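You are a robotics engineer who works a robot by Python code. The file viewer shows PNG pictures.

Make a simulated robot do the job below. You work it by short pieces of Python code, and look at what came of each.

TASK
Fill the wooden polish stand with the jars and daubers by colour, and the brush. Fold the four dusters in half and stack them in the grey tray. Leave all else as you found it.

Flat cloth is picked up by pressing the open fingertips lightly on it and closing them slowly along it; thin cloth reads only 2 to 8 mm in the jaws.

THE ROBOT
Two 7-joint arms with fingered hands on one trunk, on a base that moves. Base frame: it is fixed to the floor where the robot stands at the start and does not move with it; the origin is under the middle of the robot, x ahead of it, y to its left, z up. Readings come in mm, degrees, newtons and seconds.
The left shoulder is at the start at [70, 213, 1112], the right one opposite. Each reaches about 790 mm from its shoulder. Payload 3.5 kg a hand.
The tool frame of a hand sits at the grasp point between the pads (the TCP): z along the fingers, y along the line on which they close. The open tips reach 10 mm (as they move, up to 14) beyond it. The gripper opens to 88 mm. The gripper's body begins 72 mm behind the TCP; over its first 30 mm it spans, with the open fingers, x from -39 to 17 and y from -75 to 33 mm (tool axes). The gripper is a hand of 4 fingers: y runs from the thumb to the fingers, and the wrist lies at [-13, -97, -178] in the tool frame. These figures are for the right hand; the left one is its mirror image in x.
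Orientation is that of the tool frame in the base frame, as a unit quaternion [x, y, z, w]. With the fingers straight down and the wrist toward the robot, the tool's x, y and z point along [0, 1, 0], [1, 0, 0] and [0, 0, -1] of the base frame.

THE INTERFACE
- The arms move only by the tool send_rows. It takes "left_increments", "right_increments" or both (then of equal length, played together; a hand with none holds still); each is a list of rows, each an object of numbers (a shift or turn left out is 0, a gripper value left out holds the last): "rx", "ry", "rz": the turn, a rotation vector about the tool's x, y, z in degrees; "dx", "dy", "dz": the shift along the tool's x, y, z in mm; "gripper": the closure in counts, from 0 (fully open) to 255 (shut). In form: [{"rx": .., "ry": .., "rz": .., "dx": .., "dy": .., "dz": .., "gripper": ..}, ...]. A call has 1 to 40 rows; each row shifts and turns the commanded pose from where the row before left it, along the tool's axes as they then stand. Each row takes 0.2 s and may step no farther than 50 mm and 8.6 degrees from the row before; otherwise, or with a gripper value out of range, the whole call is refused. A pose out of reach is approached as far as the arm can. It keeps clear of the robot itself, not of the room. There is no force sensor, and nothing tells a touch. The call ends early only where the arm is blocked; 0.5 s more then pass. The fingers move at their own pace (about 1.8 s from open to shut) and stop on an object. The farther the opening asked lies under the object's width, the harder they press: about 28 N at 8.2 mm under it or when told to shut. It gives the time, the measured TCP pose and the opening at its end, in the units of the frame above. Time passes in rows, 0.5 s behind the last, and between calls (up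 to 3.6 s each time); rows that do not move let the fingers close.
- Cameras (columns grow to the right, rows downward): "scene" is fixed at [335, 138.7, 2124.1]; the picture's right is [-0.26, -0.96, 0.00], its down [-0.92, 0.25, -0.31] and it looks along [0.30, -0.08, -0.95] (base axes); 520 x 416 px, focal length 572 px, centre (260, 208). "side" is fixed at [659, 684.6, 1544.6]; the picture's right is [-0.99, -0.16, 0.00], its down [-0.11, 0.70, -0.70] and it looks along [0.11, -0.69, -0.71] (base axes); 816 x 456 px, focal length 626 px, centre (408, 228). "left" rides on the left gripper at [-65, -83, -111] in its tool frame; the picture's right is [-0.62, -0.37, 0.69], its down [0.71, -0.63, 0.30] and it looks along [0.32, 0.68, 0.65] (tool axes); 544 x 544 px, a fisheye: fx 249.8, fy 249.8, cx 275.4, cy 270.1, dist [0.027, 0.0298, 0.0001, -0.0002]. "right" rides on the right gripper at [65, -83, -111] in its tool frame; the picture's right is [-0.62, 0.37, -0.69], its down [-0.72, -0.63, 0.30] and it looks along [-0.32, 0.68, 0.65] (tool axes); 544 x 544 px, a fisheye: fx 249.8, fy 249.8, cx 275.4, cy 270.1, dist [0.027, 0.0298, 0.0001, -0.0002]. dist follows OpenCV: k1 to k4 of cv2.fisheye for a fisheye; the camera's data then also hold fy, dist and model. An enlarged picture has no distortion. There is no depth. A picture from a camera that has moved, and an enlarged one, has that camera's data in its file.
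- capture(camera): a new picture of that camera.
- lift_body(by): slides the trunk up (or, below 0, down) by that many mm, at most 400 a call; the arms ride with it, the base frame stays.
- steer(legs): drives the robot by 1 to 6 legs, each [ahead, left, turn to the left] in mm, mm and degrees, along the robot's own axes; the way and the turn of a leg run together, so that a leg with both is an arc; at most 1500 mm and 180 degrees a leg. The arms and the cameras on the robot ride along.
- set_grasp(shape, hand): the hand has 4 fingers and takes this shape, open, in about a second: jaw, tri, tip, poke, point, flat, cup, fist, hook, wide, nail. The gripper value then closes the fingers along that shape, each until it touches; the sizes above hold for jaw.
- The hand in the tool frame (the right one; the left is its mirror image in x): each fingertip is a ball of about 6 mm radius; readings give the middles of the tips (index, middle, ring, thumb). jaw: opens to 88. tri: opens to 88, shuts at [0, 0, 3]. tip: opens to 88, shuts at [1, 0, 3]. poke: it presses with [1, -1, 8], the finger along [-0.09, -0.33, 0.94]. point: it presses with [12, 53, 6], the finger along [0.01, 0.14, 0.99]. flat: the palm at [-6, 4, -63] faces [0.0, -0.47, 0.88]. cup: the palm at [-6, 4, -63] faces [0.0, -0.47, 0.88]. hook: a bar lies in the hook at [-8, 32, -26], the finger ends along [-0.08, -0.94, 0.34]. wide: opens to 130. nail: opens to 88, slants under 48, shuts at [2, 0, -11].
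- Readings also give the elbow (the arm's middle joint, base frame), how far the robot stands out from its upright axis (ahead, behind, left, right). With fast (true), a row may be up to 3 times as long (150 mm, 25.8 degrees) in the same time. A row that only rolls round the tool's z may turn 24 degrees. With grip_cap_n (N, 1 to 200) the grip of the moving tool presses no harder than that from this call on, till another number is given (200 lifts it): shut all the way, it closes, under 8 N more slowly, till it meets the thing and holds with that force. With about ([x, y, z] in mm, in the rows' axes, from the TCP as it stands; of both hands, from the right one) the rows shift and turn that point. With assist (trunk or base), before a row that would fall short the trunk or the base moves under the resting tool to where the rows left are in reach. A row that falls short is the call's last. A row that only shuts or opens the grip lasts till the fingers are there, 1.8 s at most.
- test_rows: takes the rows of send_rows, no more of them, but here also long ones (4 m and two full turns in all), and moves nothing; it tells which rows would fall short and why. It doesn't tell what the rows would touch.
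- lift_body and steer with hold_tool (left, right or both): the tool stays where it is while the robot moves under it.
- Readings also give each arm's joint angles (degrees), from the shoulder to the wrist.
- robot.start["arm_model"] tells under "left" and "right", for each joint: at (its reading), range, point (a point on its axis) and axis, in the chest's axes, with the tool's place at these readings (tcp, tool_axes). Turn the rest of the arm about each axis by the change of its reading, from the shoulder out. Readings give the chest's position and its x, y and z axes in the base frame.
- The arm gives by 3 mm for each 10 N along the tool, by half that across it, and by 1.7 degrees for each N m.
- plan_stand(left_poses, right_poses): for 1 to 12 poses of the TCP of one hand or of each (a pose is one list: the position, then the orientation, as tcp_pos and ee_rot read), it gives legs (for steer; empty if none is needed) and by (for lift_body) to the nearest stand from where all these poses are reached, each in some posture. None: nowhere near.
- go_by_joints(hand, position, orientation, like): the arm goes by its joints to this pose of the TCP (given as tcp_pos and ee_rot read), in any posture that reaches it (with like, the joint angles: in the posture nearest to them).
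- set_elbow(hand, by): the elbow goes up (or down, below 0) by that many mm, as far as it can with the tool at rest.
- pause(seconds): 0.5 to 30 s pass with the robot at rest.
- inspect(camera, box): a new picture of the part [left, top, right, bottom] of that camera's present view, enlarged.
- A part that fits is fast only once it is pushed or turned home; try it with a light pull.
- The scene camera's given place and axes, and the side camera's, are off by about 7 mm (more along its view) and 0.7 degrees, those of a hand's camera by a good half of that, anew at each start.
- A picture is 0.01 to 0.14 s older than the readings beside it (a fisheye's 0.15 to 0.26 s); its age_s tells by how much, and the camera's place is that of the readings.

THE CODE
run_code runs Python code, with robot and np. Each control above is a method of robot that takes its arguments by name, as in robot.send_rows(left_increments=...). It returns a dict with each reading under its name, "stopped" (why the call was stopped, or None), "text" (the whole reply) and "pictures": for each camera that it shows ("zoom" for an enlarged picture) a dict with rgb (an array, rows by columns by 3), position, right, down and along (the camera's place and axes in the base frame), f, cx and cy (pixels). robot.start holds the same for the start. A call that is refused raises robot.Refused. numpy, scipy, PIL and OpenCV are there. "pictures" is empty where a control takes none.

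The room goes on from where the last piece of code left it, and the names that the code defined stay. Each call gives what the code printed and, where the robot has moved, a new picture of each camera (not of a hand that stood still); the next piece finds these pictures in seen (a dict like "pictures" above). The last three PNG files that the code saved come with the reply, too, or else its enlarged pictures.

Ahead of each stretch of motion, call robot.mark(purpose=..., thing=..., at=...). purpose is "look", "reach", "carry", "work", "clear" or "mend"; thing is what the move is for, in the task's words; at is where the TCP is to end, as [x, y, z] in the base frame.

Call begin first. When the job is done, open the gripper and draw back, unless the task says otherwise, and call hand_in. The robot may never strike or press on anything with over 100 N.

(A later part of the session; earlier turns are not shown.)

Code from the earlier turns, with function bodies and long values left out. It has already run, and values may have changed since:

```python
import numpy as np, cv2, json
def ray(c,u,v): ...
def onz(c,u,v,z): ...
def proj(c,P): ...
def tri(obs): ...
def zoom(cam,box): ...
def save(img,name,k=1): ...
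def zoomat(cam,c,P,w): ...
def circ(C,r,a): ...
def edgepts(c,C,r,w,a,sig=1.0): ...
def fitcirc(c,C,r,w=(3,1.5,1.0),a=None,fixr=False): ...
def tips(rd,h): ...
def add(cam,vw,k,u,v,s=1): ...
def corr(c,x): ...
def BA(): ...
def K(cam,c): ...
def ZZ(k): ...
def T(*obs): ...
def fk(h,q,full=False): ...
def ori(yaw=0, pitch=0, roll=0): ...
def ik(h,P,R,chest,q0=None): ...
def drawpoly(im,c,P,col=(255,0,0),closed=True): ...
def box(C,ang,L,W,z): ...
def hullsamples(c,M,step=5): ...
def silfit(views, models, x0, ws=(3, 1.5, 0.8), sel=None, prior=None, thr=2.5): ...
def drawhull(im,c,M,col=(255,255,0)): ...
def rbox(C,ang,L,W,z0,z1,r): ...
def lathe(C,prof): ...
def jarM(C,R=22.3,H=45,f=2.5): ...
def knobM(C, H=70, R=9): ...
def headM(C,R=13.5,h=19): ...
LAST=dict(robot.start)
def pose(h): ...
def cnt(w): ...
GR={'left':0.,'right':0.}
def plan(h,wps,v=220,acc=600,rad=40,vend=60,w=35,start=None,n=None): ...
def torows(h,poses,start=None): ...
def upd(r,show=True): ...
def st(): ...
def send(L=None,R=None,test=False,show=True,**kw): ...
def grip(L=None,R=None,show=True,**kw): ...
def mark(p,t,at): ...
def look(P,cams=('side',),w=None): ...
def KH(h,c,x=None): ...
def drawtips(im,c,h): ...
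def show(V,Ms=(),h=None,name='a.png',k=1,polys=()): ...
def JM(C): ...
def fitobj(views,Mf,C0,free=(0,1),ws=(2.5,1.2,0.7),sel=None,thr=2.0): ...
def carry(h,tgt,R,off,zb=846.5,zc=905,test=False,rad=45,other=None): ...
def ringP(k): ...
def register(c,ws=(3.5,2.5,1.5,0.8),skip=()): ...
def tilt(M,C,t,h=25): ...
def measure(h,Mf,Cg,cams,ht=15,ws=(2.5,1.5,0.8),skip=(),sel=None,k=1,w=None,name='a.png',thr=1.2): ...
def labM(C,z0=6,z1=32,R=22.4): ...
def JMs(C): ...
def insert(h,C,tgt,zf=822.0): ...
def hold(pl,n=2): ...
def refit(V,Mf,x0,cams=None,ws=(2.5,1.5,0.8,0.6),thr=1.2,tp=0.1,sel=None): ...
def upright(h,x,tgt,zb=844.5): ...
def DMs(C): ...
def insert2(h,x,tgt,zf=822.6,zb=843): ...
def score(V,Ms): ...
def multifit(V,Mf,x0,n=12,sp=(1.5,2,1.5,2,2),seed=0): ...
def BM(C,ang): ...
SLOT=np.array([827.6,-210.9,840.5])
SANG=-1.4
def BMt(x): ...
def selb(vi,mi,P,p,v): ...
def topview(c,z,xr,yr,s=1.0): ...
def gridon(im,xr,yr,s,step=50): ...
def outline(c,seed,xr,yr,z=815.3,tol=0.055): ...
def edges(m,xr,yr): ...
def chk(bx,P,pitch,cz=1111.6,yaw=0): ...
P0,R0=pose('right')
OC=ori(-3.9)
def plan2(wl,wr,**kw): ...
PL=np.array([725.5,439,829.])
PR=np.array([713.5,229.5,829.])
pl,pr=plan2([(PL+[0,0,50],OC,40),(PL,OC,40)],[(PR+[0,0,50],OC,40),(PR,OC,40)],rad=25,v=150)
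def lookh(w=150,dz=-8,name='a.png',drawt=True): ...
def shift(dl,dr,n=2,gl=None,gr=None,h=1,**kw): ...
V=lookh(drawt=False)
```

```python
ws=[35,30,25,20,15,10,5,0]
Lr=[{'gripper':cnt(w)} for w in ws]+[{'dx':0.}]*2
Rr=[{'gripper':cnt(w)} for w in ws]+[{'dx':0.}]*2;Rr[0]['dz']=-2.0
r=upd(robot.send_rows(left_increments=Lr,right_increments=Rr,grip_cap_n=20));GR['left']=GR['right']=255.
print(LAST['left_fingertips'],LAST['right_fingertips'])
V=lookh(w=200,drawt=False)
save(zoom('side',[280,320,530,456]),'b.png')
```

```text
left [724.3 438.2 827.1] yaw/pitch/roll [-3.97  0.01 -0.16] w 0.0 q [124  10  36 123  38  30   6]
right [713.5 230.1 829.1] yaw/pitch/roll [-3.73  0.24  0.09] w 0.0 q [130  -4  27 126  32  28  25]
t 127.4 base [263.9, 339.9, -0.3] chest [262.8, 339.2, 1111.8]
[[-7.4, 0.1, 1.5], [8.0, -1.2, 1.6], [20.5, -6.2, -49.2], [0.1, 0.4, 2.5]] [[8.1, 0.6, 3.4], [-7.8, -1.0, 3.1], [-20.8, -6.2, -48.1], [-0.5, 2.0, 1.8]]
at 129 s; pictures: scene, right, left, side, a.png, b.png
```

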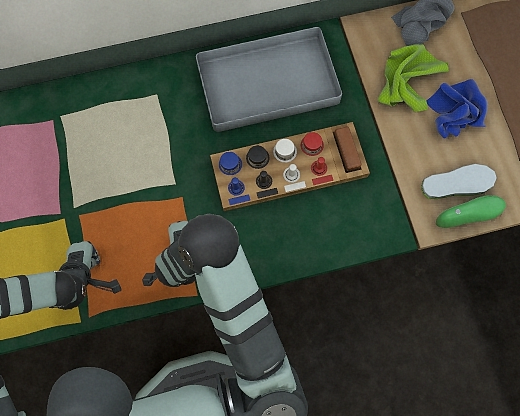

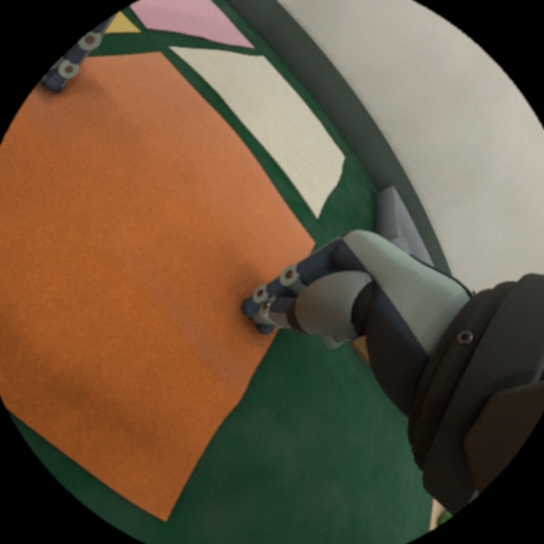

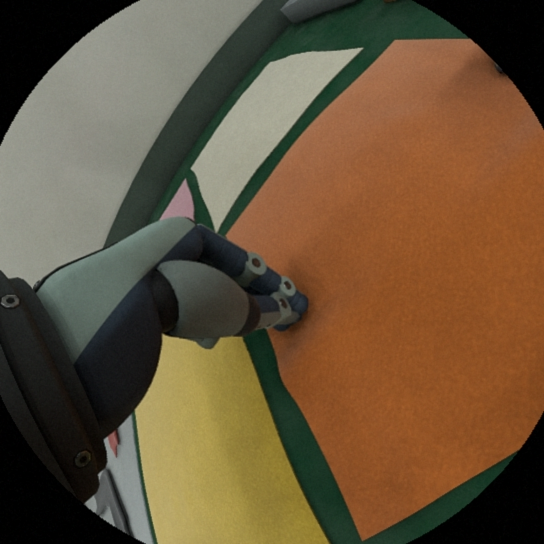

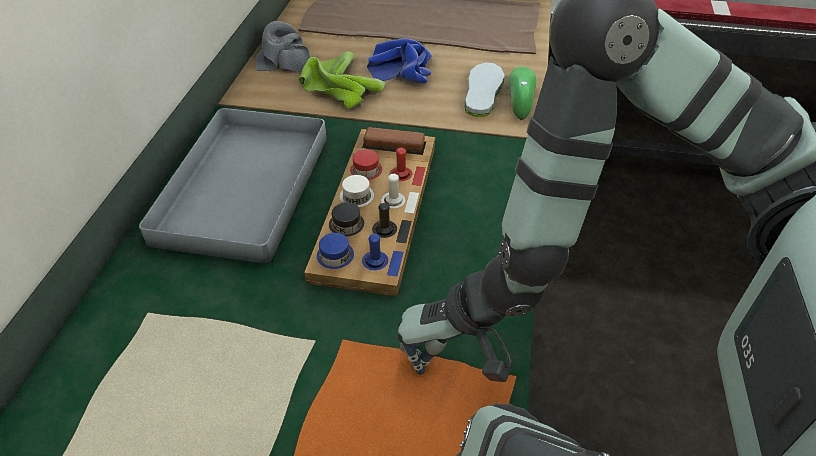

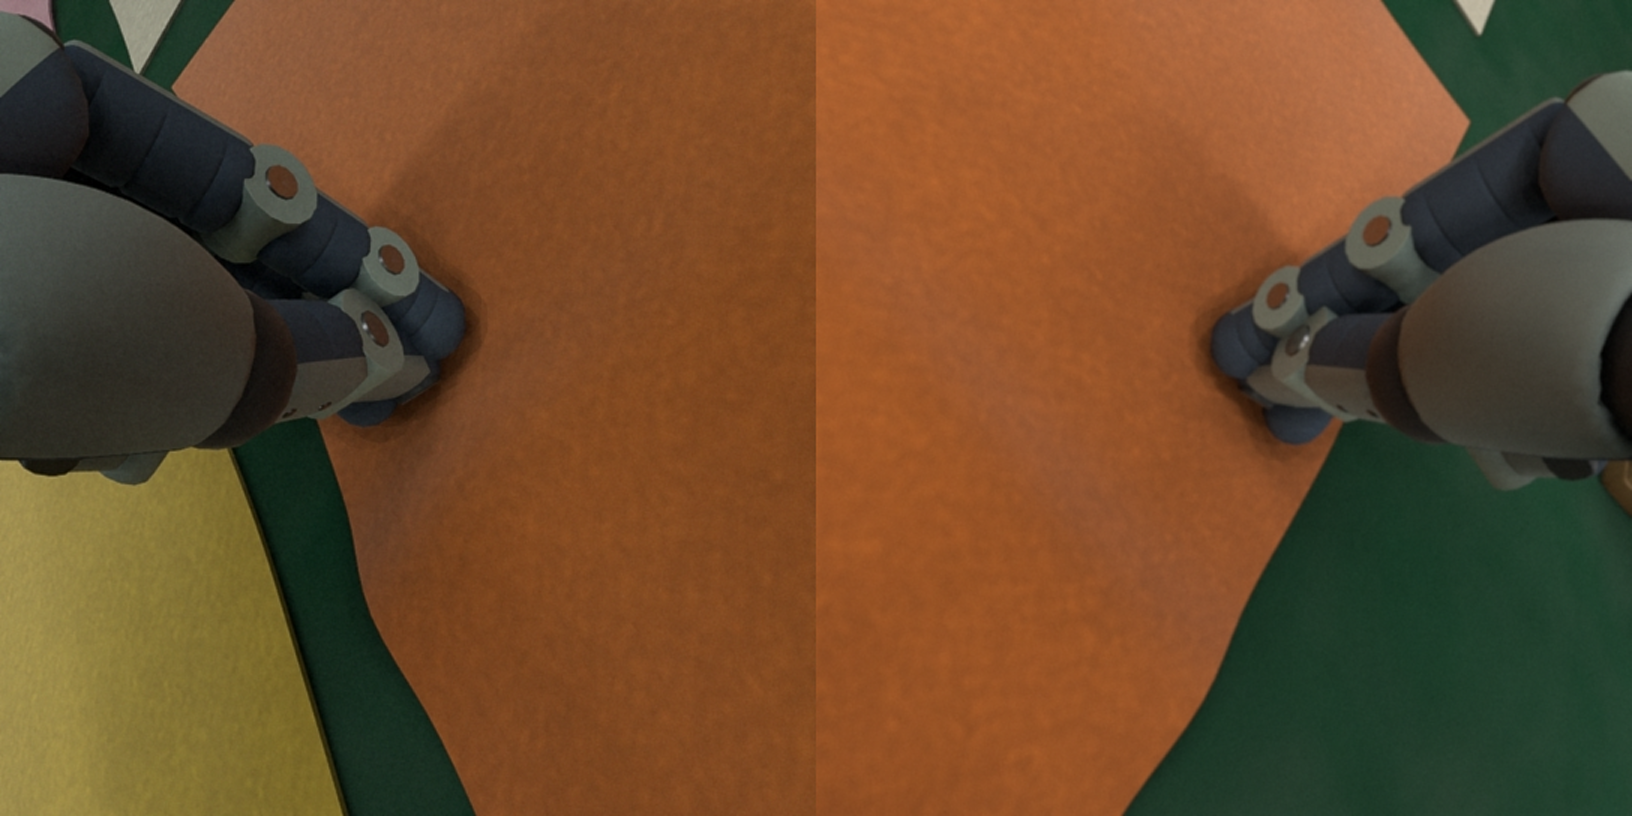

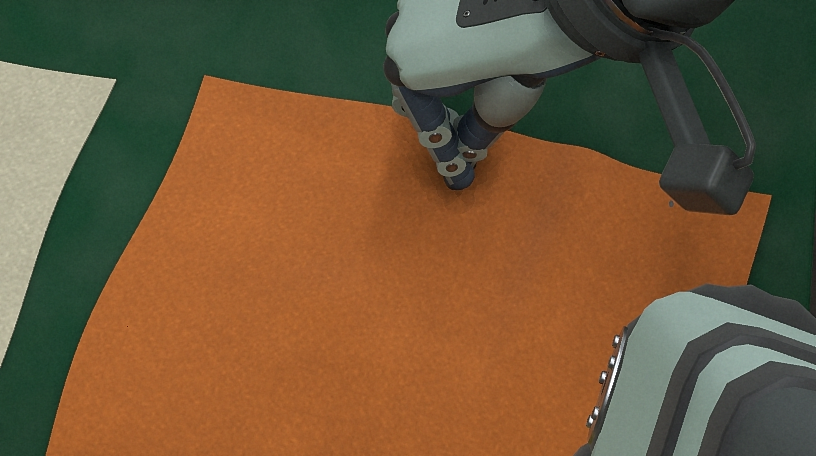

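```python
r=robot.capture(camera='right');cr=r['pictures']['right'];cl=robot.capture(camera='left')['pictures']['left']
xr,yr=(560,900),(180,500)
sc=K('scene',zoom('scene',[60,160,210,330]));sd=K('side',zoom('side',[280,320,530,456]))
save(np.hstack([gridon(topview(c,815.3,xr,yr,1.5),xr,yr,1.5) for c in [ZZ('sc_g'),sc,sd]]),'a.png',1.2)
def enh(im):
    f=cv2.GaussianBlur(im.astype(np.float32),(0,0),2.0);m=np.median(f.reshape(-1,3),0);return np.clip((f-m)*3+m,0,255).astype(np.uint8)
save(np.hstack([enh(cl['rgb']),enh(cr['rgb'])]),'b.png',1.5)
a=look(pose('left')[0]+[0,0,-5],('right',),w={'right':70})['right'];b=look(pose('right')[0]+[0,0,-5],('side',))['side']
save(np.hstack([a['rgb'][:456],b['rgb']]),'c.png',1.3)
```

```text
at 132 s; pictures: a.png, b.png, c.png
```

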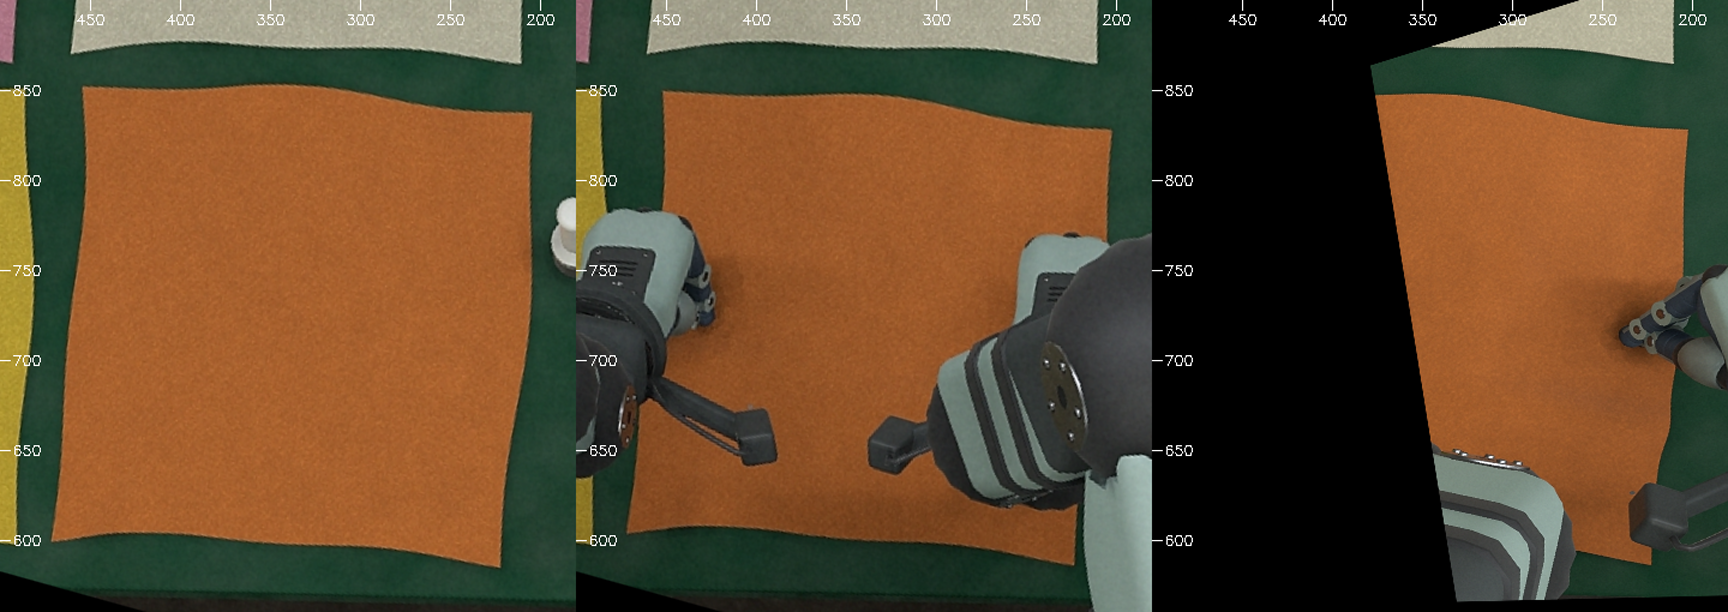

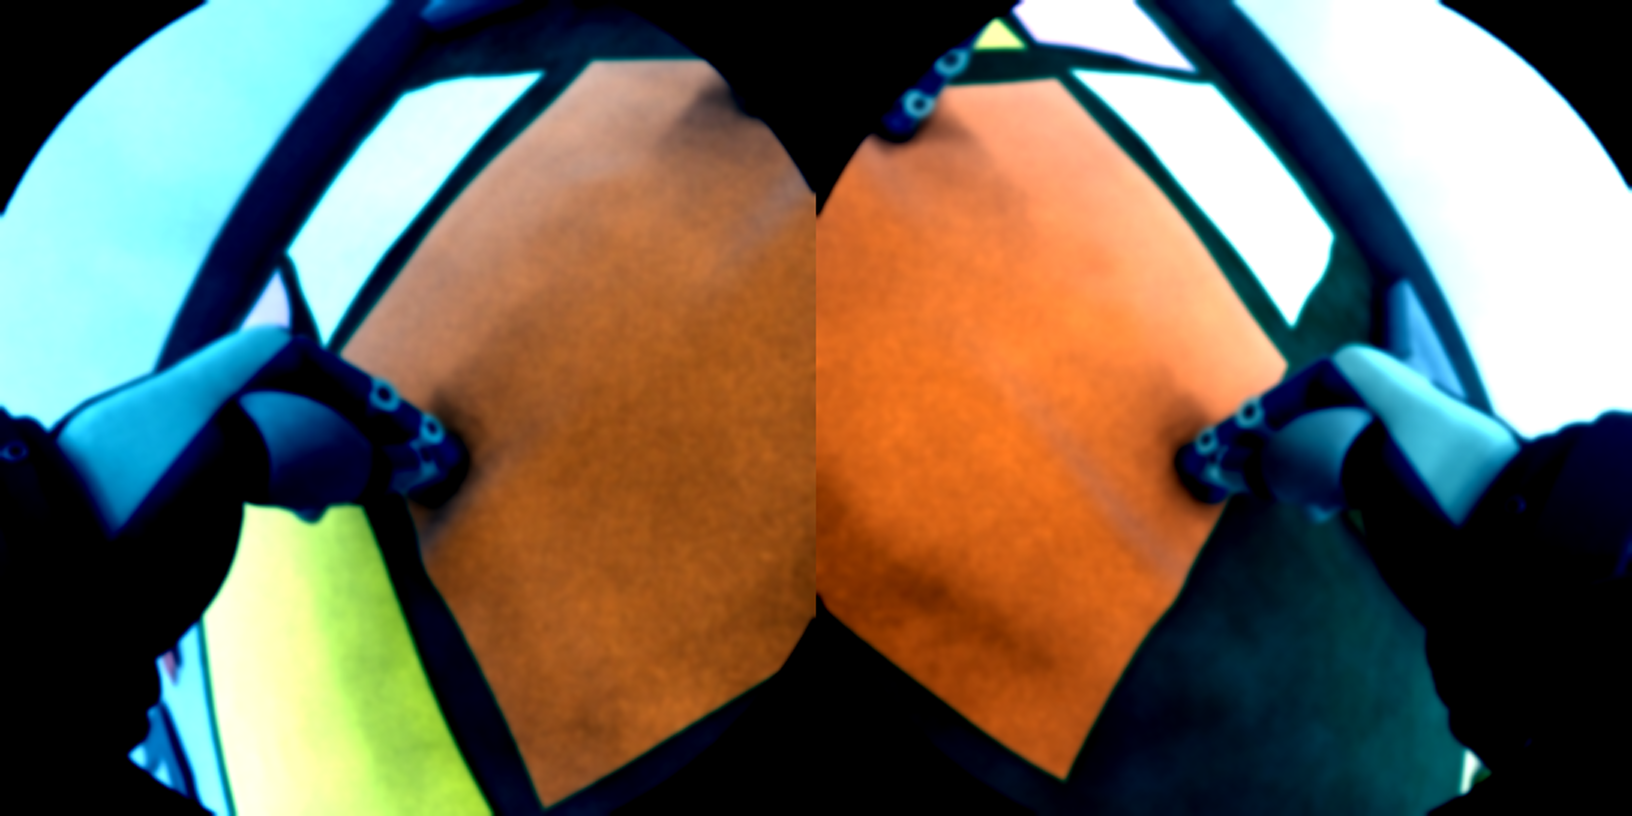

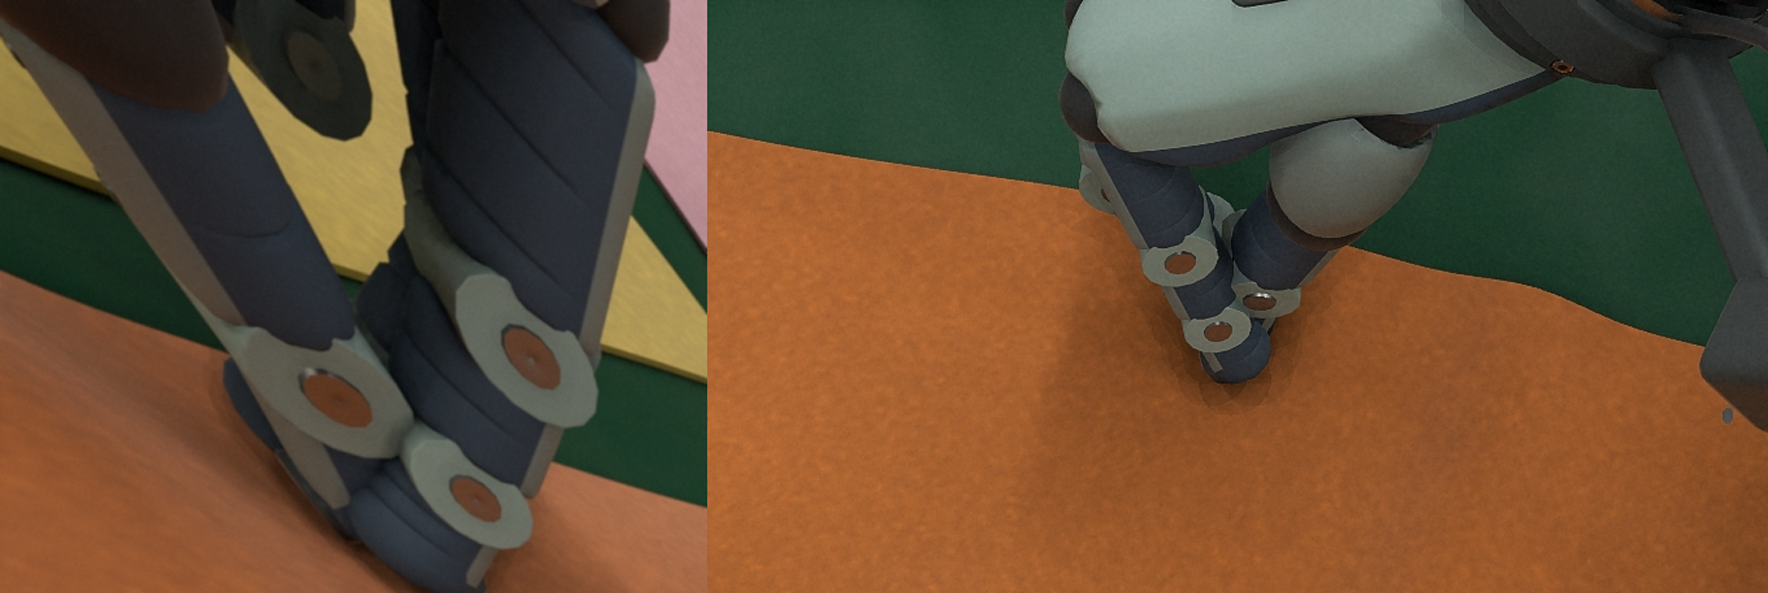

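```python
mark('mend','orange duster',pose('left')[0]+[0,0,10])
r=shift([0,0,14],[0,0,13],n=2,h=0)
r=upd(robot.set_grasp(shape='jaw',hand='left'),False);r=upd(robot.set_grasp(shape='jaw',hand='right'));GR['left']=GR['right']=0.
print(LAST['left_fingertips'],LAST['right_fingertips'])
sc=K('scene',zoom('scene',[60,160,210,330]));sd=K('side',zoom('side',[280,320,530,456]))
save(np.hstack([gridon(topview(c,815.3,xr,yr,1.5),xr,yr,1.5) for c in [sc,sd]]),'a.png',1.2)
```

```text
left [725.4 440.2 837.8] yaw/pitch/roll [-3.97  0.01 -0.16] w 0.0 q [125  12  36 124  40  29   6]
right [713.5 229.6 839. ] yaw/pitch/roll [-3.73  0.08  0.08] w 0.0 q [132  -3  27 127  32  26  25]
t 133.7 base [264.0, 339.9, -0.3] chest [265.3, 338.9, 1112.6]
left rows 2 err [ 1.1  2.  -3.3]
right rows 2 err [ 0.  -0.5 -3.1]
left [725.3 440.1 837.6] yaw/pitch/roll [-3.97  0.01 -0.16] w 86.8 q [125  12  36 124  40  29   6]
right [713.5 229.7 838.8] yaw/pitch/roll [-3.73 -0.01  0.16] w 82.7 q [132  -4  27 127  32  26  25]
t 135.6 base [264.0, 339.9, -0.3] chest [265.4, 338.9, 1112.6]
[[-5.8, 44.2, 3.8], [8.8, 50.6, 3.5], [22.9, 51.2, 0.8], [0.0, -50.1, 0.5]] [[6.2, 43.8, 3.3], [-9.6, 47.1, 3.6], [-23.4, 41.1, 0.7], [0.6, -44.8, 2.7]]
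at 136 s; pictures: scene, right, left, side, a.png
```

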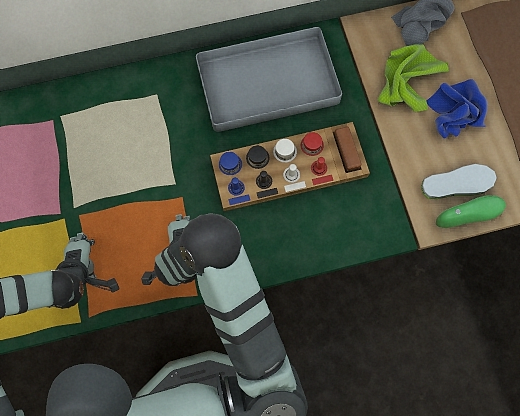

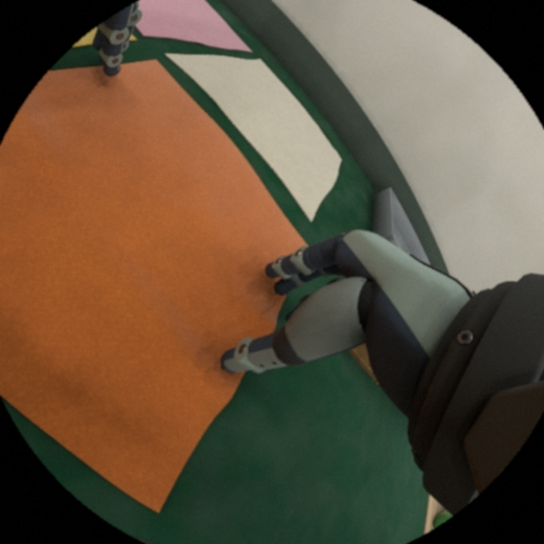

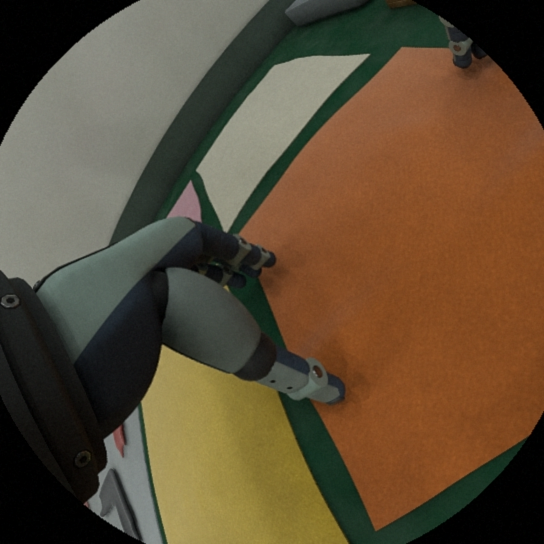

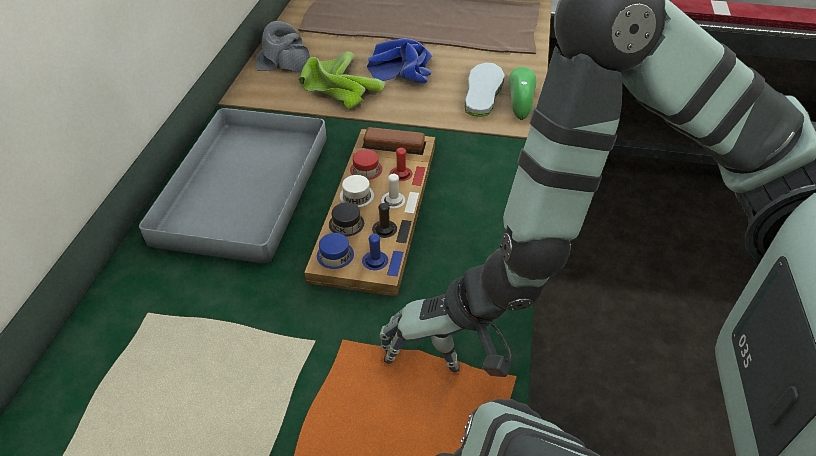

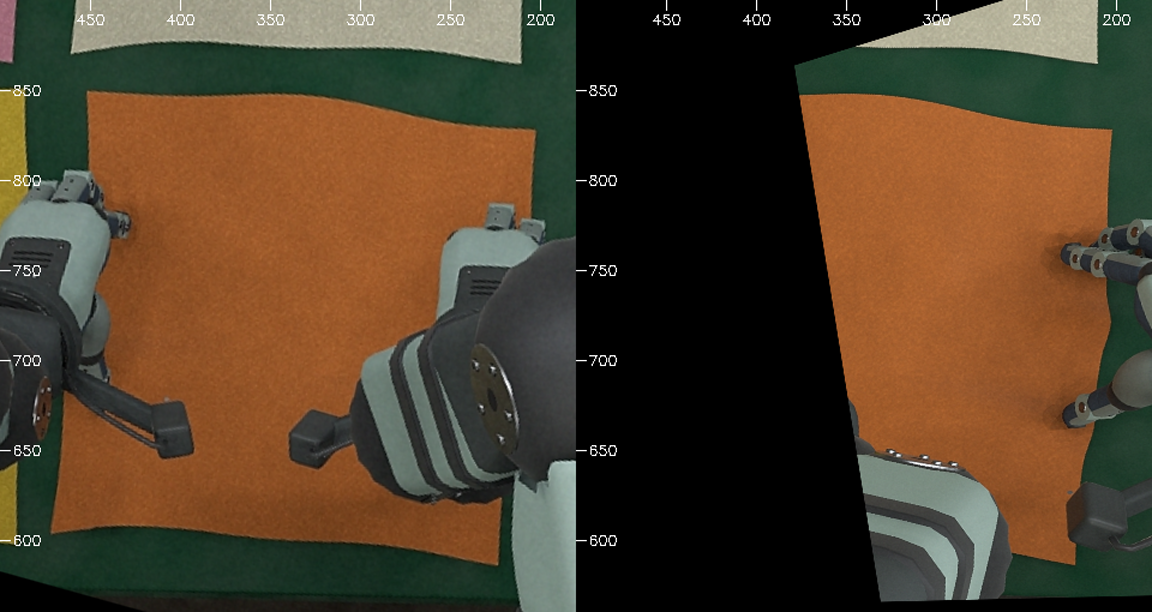

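```python
OC=ori(-5,0.7)
PL=np.array([723.5,434,825.3]);PR=np.array([705.5,235,827.0])
pl=[(PL+[0,0,9],OC,None),(PL+[0,0,5],OC,None),(PL+[0,0,2],OC,None),(PL,OC,None)]
pr=[(PR+[0,0,9],OC,None),(PR+[0,0,5],OC,None),(PR+[0,0,2],OC,None),(PR,OC,None)]
mark('work','orange duster',PL)
r=send(L=hold(pl),R=hold(pr))
print(LAST['left_fingertips'],LAST['right_fingertips'])
V=lookh(w=220,drawt=False)
```

```text
left [723.1 433.5 826.5] yaw/pitch/roll [-4.78  0.81  0.03] w 82.2 q [123  10  36 124  40  32   7]
right [705.1 235.7 828.2] yaw/pitch/roll [-4.94  0.98 -0.12] w 82.2 q [130  -7  28 127  36  29  32]
t 137.1 base [264.0, 339.9, -0.3] chest [264.5, 338.9, 1112.5]
left rows 6 err [-0.4 -0.5  1.2]
right rows 6 err [-0.4  0.7  1.2]
[[-5.8, 44.2, 3.8], [10.1, 49.6, 3.3], [22.9, 51.2, 0.8], [0.0, -50.1, 0.5]] [[4.3, 49.8, 1.5], [-8.8, 50.1, 3.8], [-22.5, 50.2, 0.2], [0.4, -50.4, 0.3]]
at 137 s; pictures: scene, right, left, side, a.png
```

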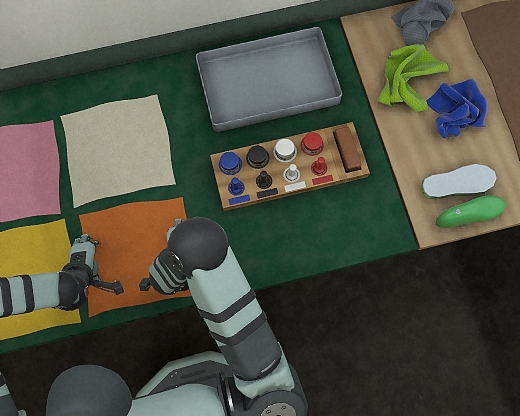

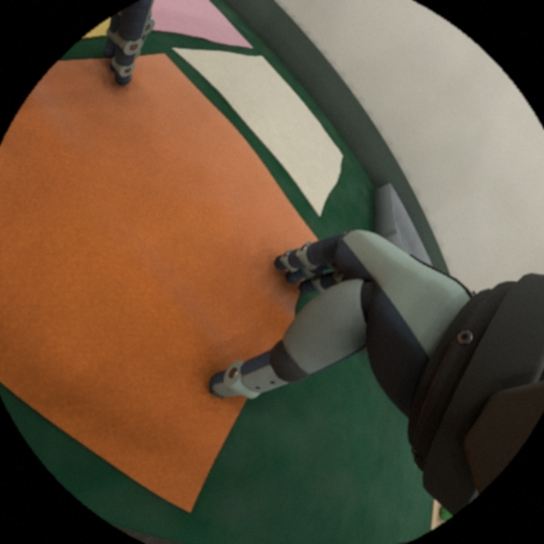

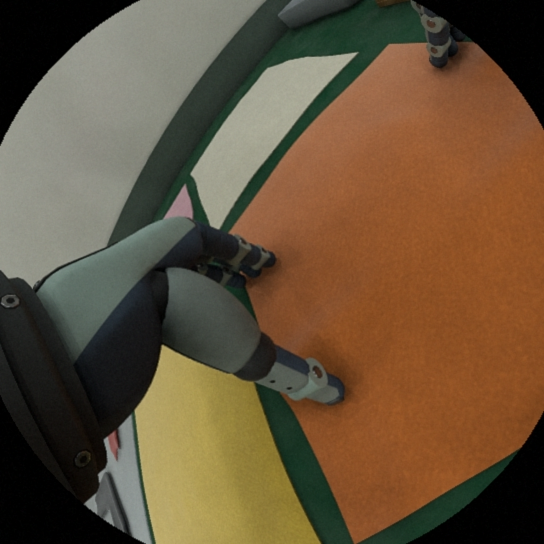

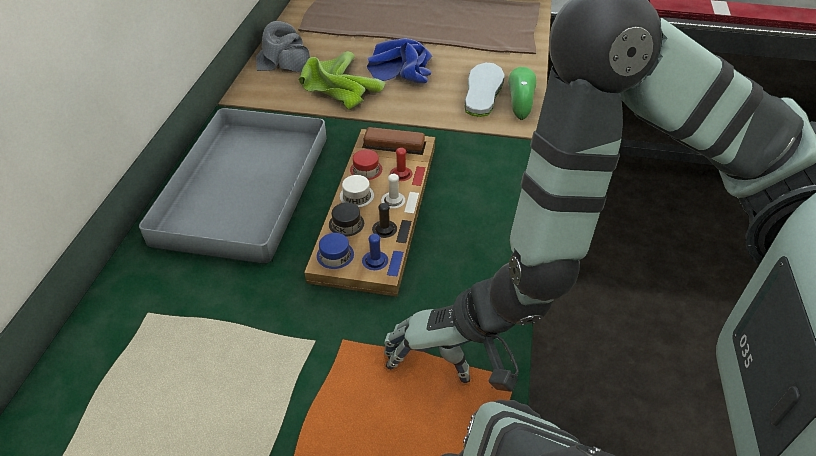

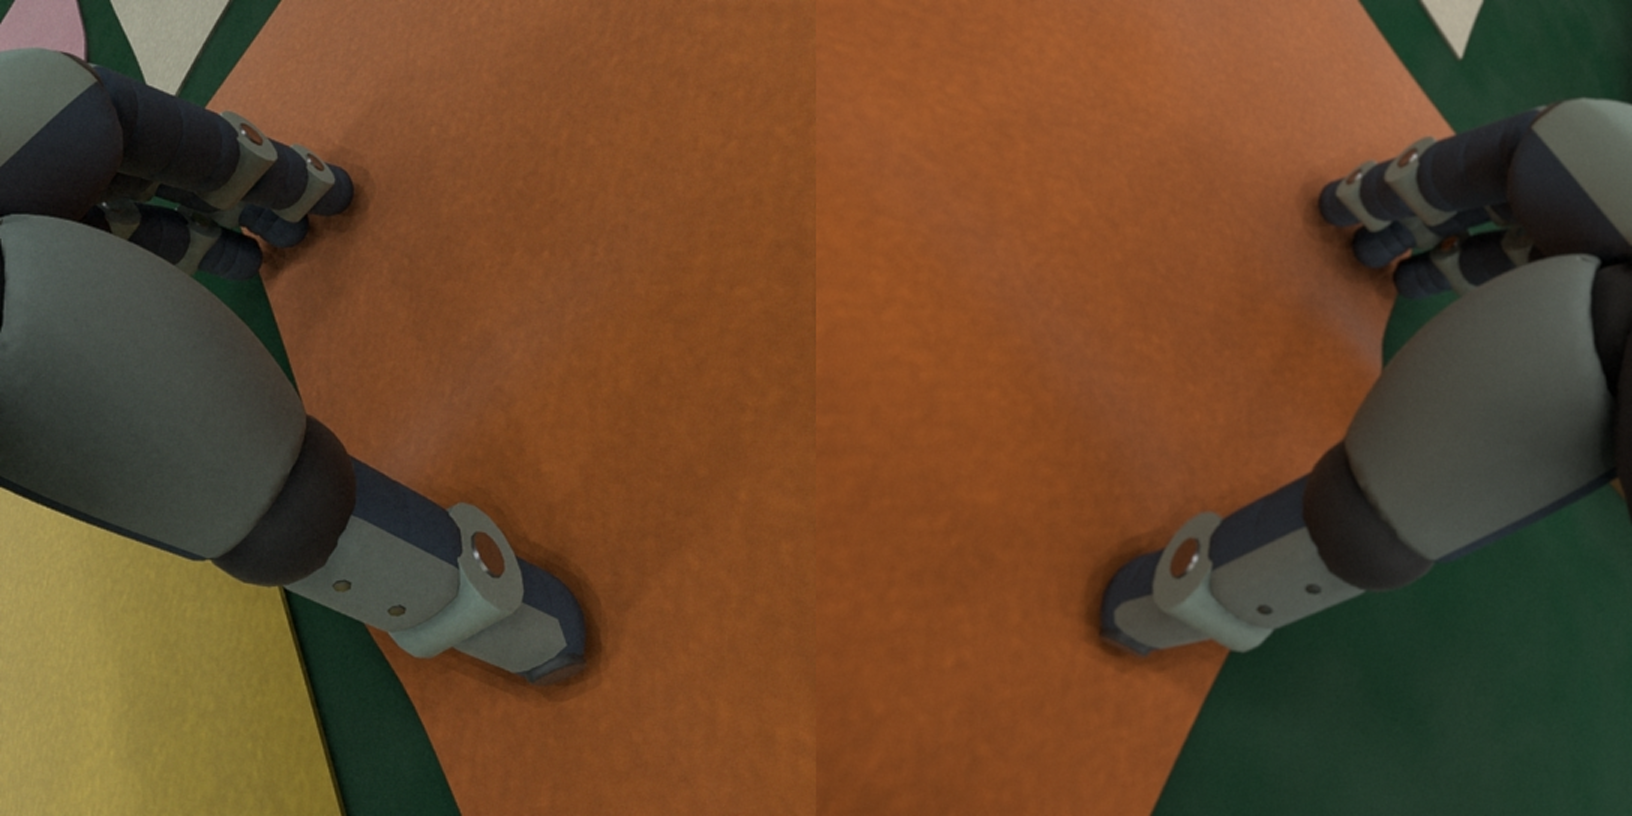

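```python
def closeto(w0,w1,step=4,lift=0,hands=('left','right'),**kw):
    n=int(round(abs(w0-w1)/step));ws=np.linspace(w0,w1,n+1)[1:]
    a={h+'_increments':[{'gripper':cnt(w),'dz':-lift/n,'dx':0.001} for w in ws] for h in hands}
    for h in hands: GR[h]=cnt(w1)
    return upd(robot.send_rows(**a,**kw))
r=closeto(88,48,grip_cap_n=20)
print(LAST['left_fingertips'],LAST['right_fingertips'])
V=lookh(w=220,drawt=False)
def tops(name='b.png',xr=(560,900),yr=(180,500),bs=[60,160,210,330],bd=[280,320,530,456]):
    sc=K('scene',zoom('scene',bs));sd=K('side',zoom('side',bd))
    save(np.hstack([gridon(topview(c,815.3,xr,yr,1.5),xr,yr,1.5) for c in [sc,sd]]),name,1.2);return sc,sd
sc,sd=tops()
```

```text
left [725.4 433.4 828. ] yaw/pitch/roll [-4.62  0.89 -0.05] w 53.3 q [123  10  36 124  39  32   7]
right [704.5 235.8 829.7] yaw/pitch/roll [-5.03  0.41 -0.06] w 45.0 q [131  -7  28 127  35  28  31]
t 145.2 base [264.0, 339.8, -0.3] chest [264.3, 338.9, 1112.5]
[[-4.8, 30.8, 3.8], [8.1, 32.9, 3.9], [22.7, 30.2, 0.0], [-0.5, -33.9, 4.3]] [[5.1, 24.0, 3.2], [-8.8, 26.6, 3.0], [-22.3, 26.4, 0.2], [0.2, -30.1, 1.8]]
at 146 s; pictures: scene, right, left, side, a.png, b.png
```

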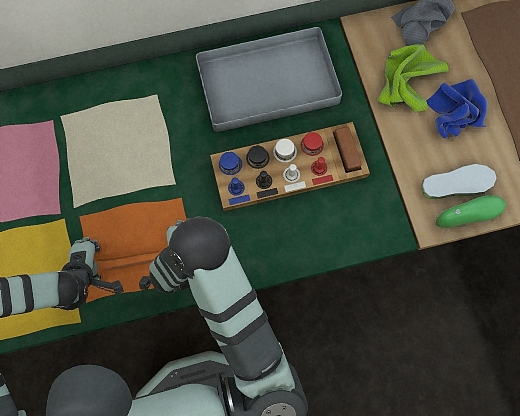

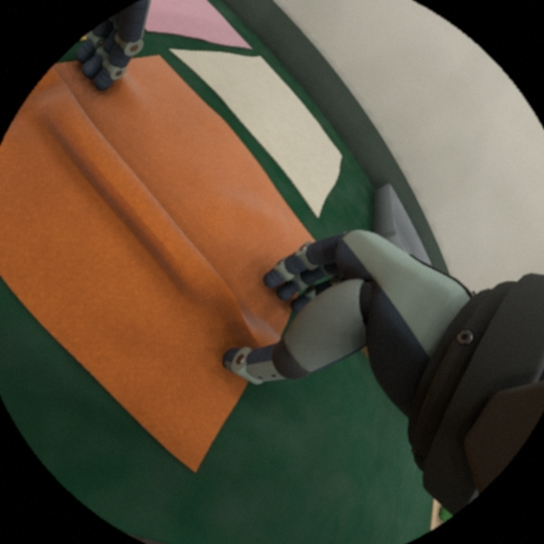

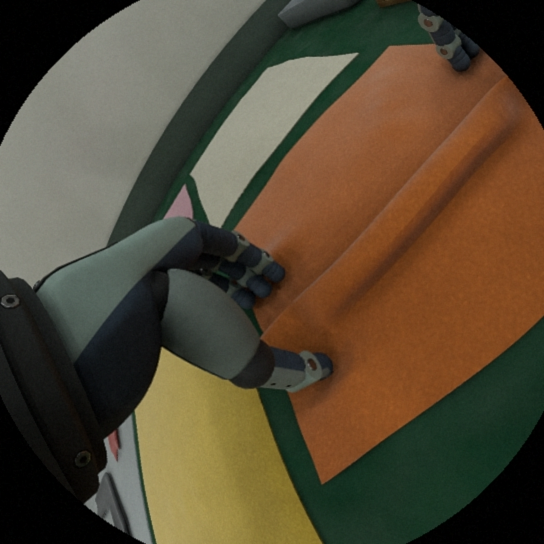

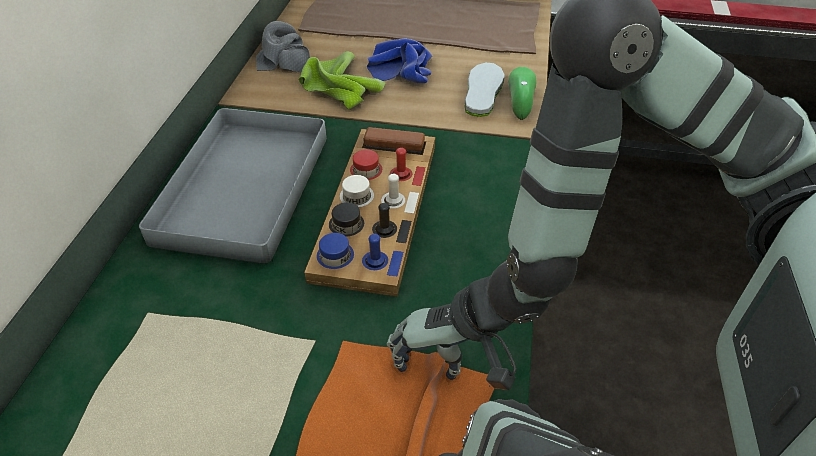

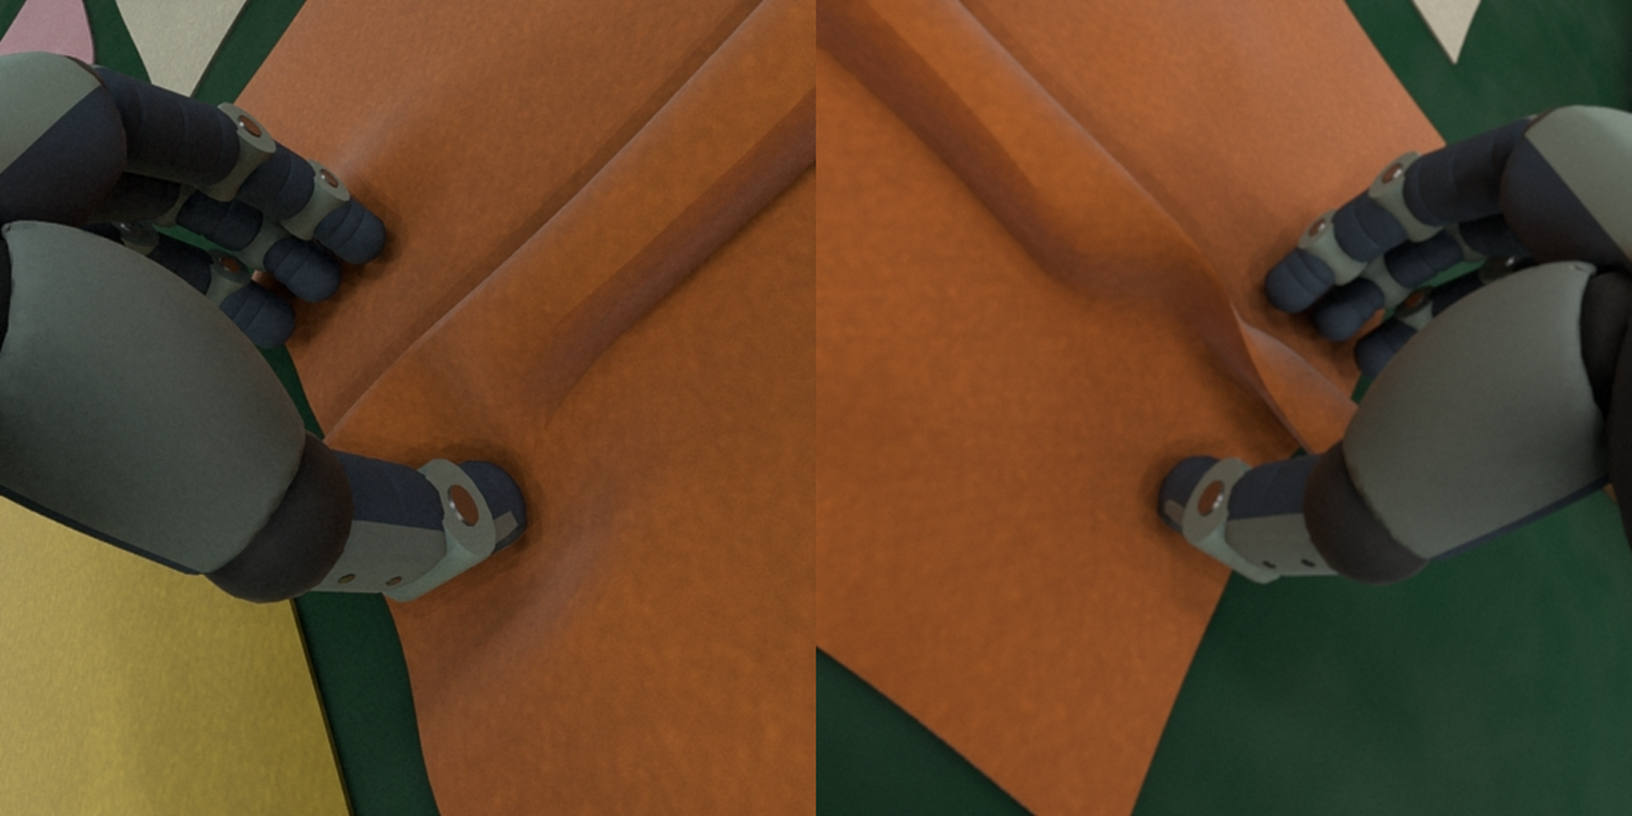

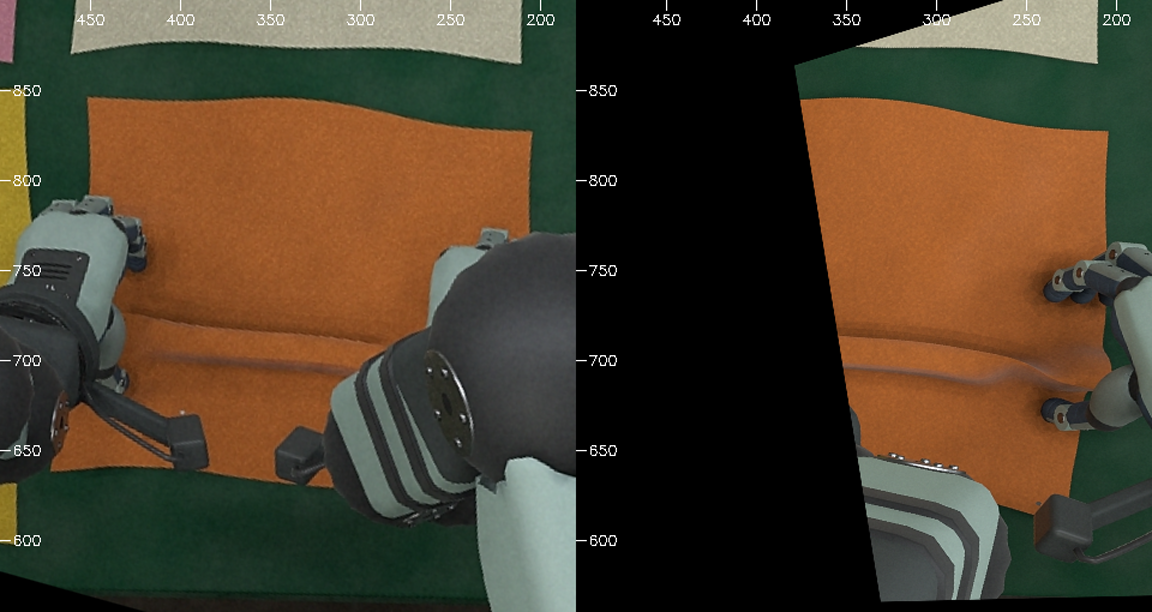

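```python
TL=tips(LAST,'left');TR=tips(LAST,'right');print(TL,TR)
a=look(TL[:3].mean(0),('right',),w={'right':90})['right'];b=look(TR[:3].mean(0),('left',),w={'left':90})['left']
c=look(TR.mean(0)-[10,0,0],('side',),w={'side':136})['side']
save(np.hstack([a['rgb'],b['rgb']]),'a.png',1.5);save(c,'b.png',1.8)
a=look(TL[3],('left',),w={'left':90})['left'];b=look(TL[1],('left',),w={'left':90})['left'];c2=look(TR[3],('right',),w={'right':90})['right'];d=look(TR[1],('right',),w={'right':90})['right']
save(np.vstack([np.hstack([a['rgb'],b['rgb']]),np.hstack([c2['rgb'],d['rgb']])]),'c.png',1.2)
```

```text
[[755.77 426.13 824.68]
 [758.9  438.82 824.61]
 [757.33 453.59 828.45]
 [691.64 435.62 823.17]] [[728.88 238.77 826.67]
 [730.25 224.7  826.9 ]
 [728.84 211.27 829.71]
 [674.55 238.63 827.69]]
at 146 s; pictures: a.png, b.png, c.png
```

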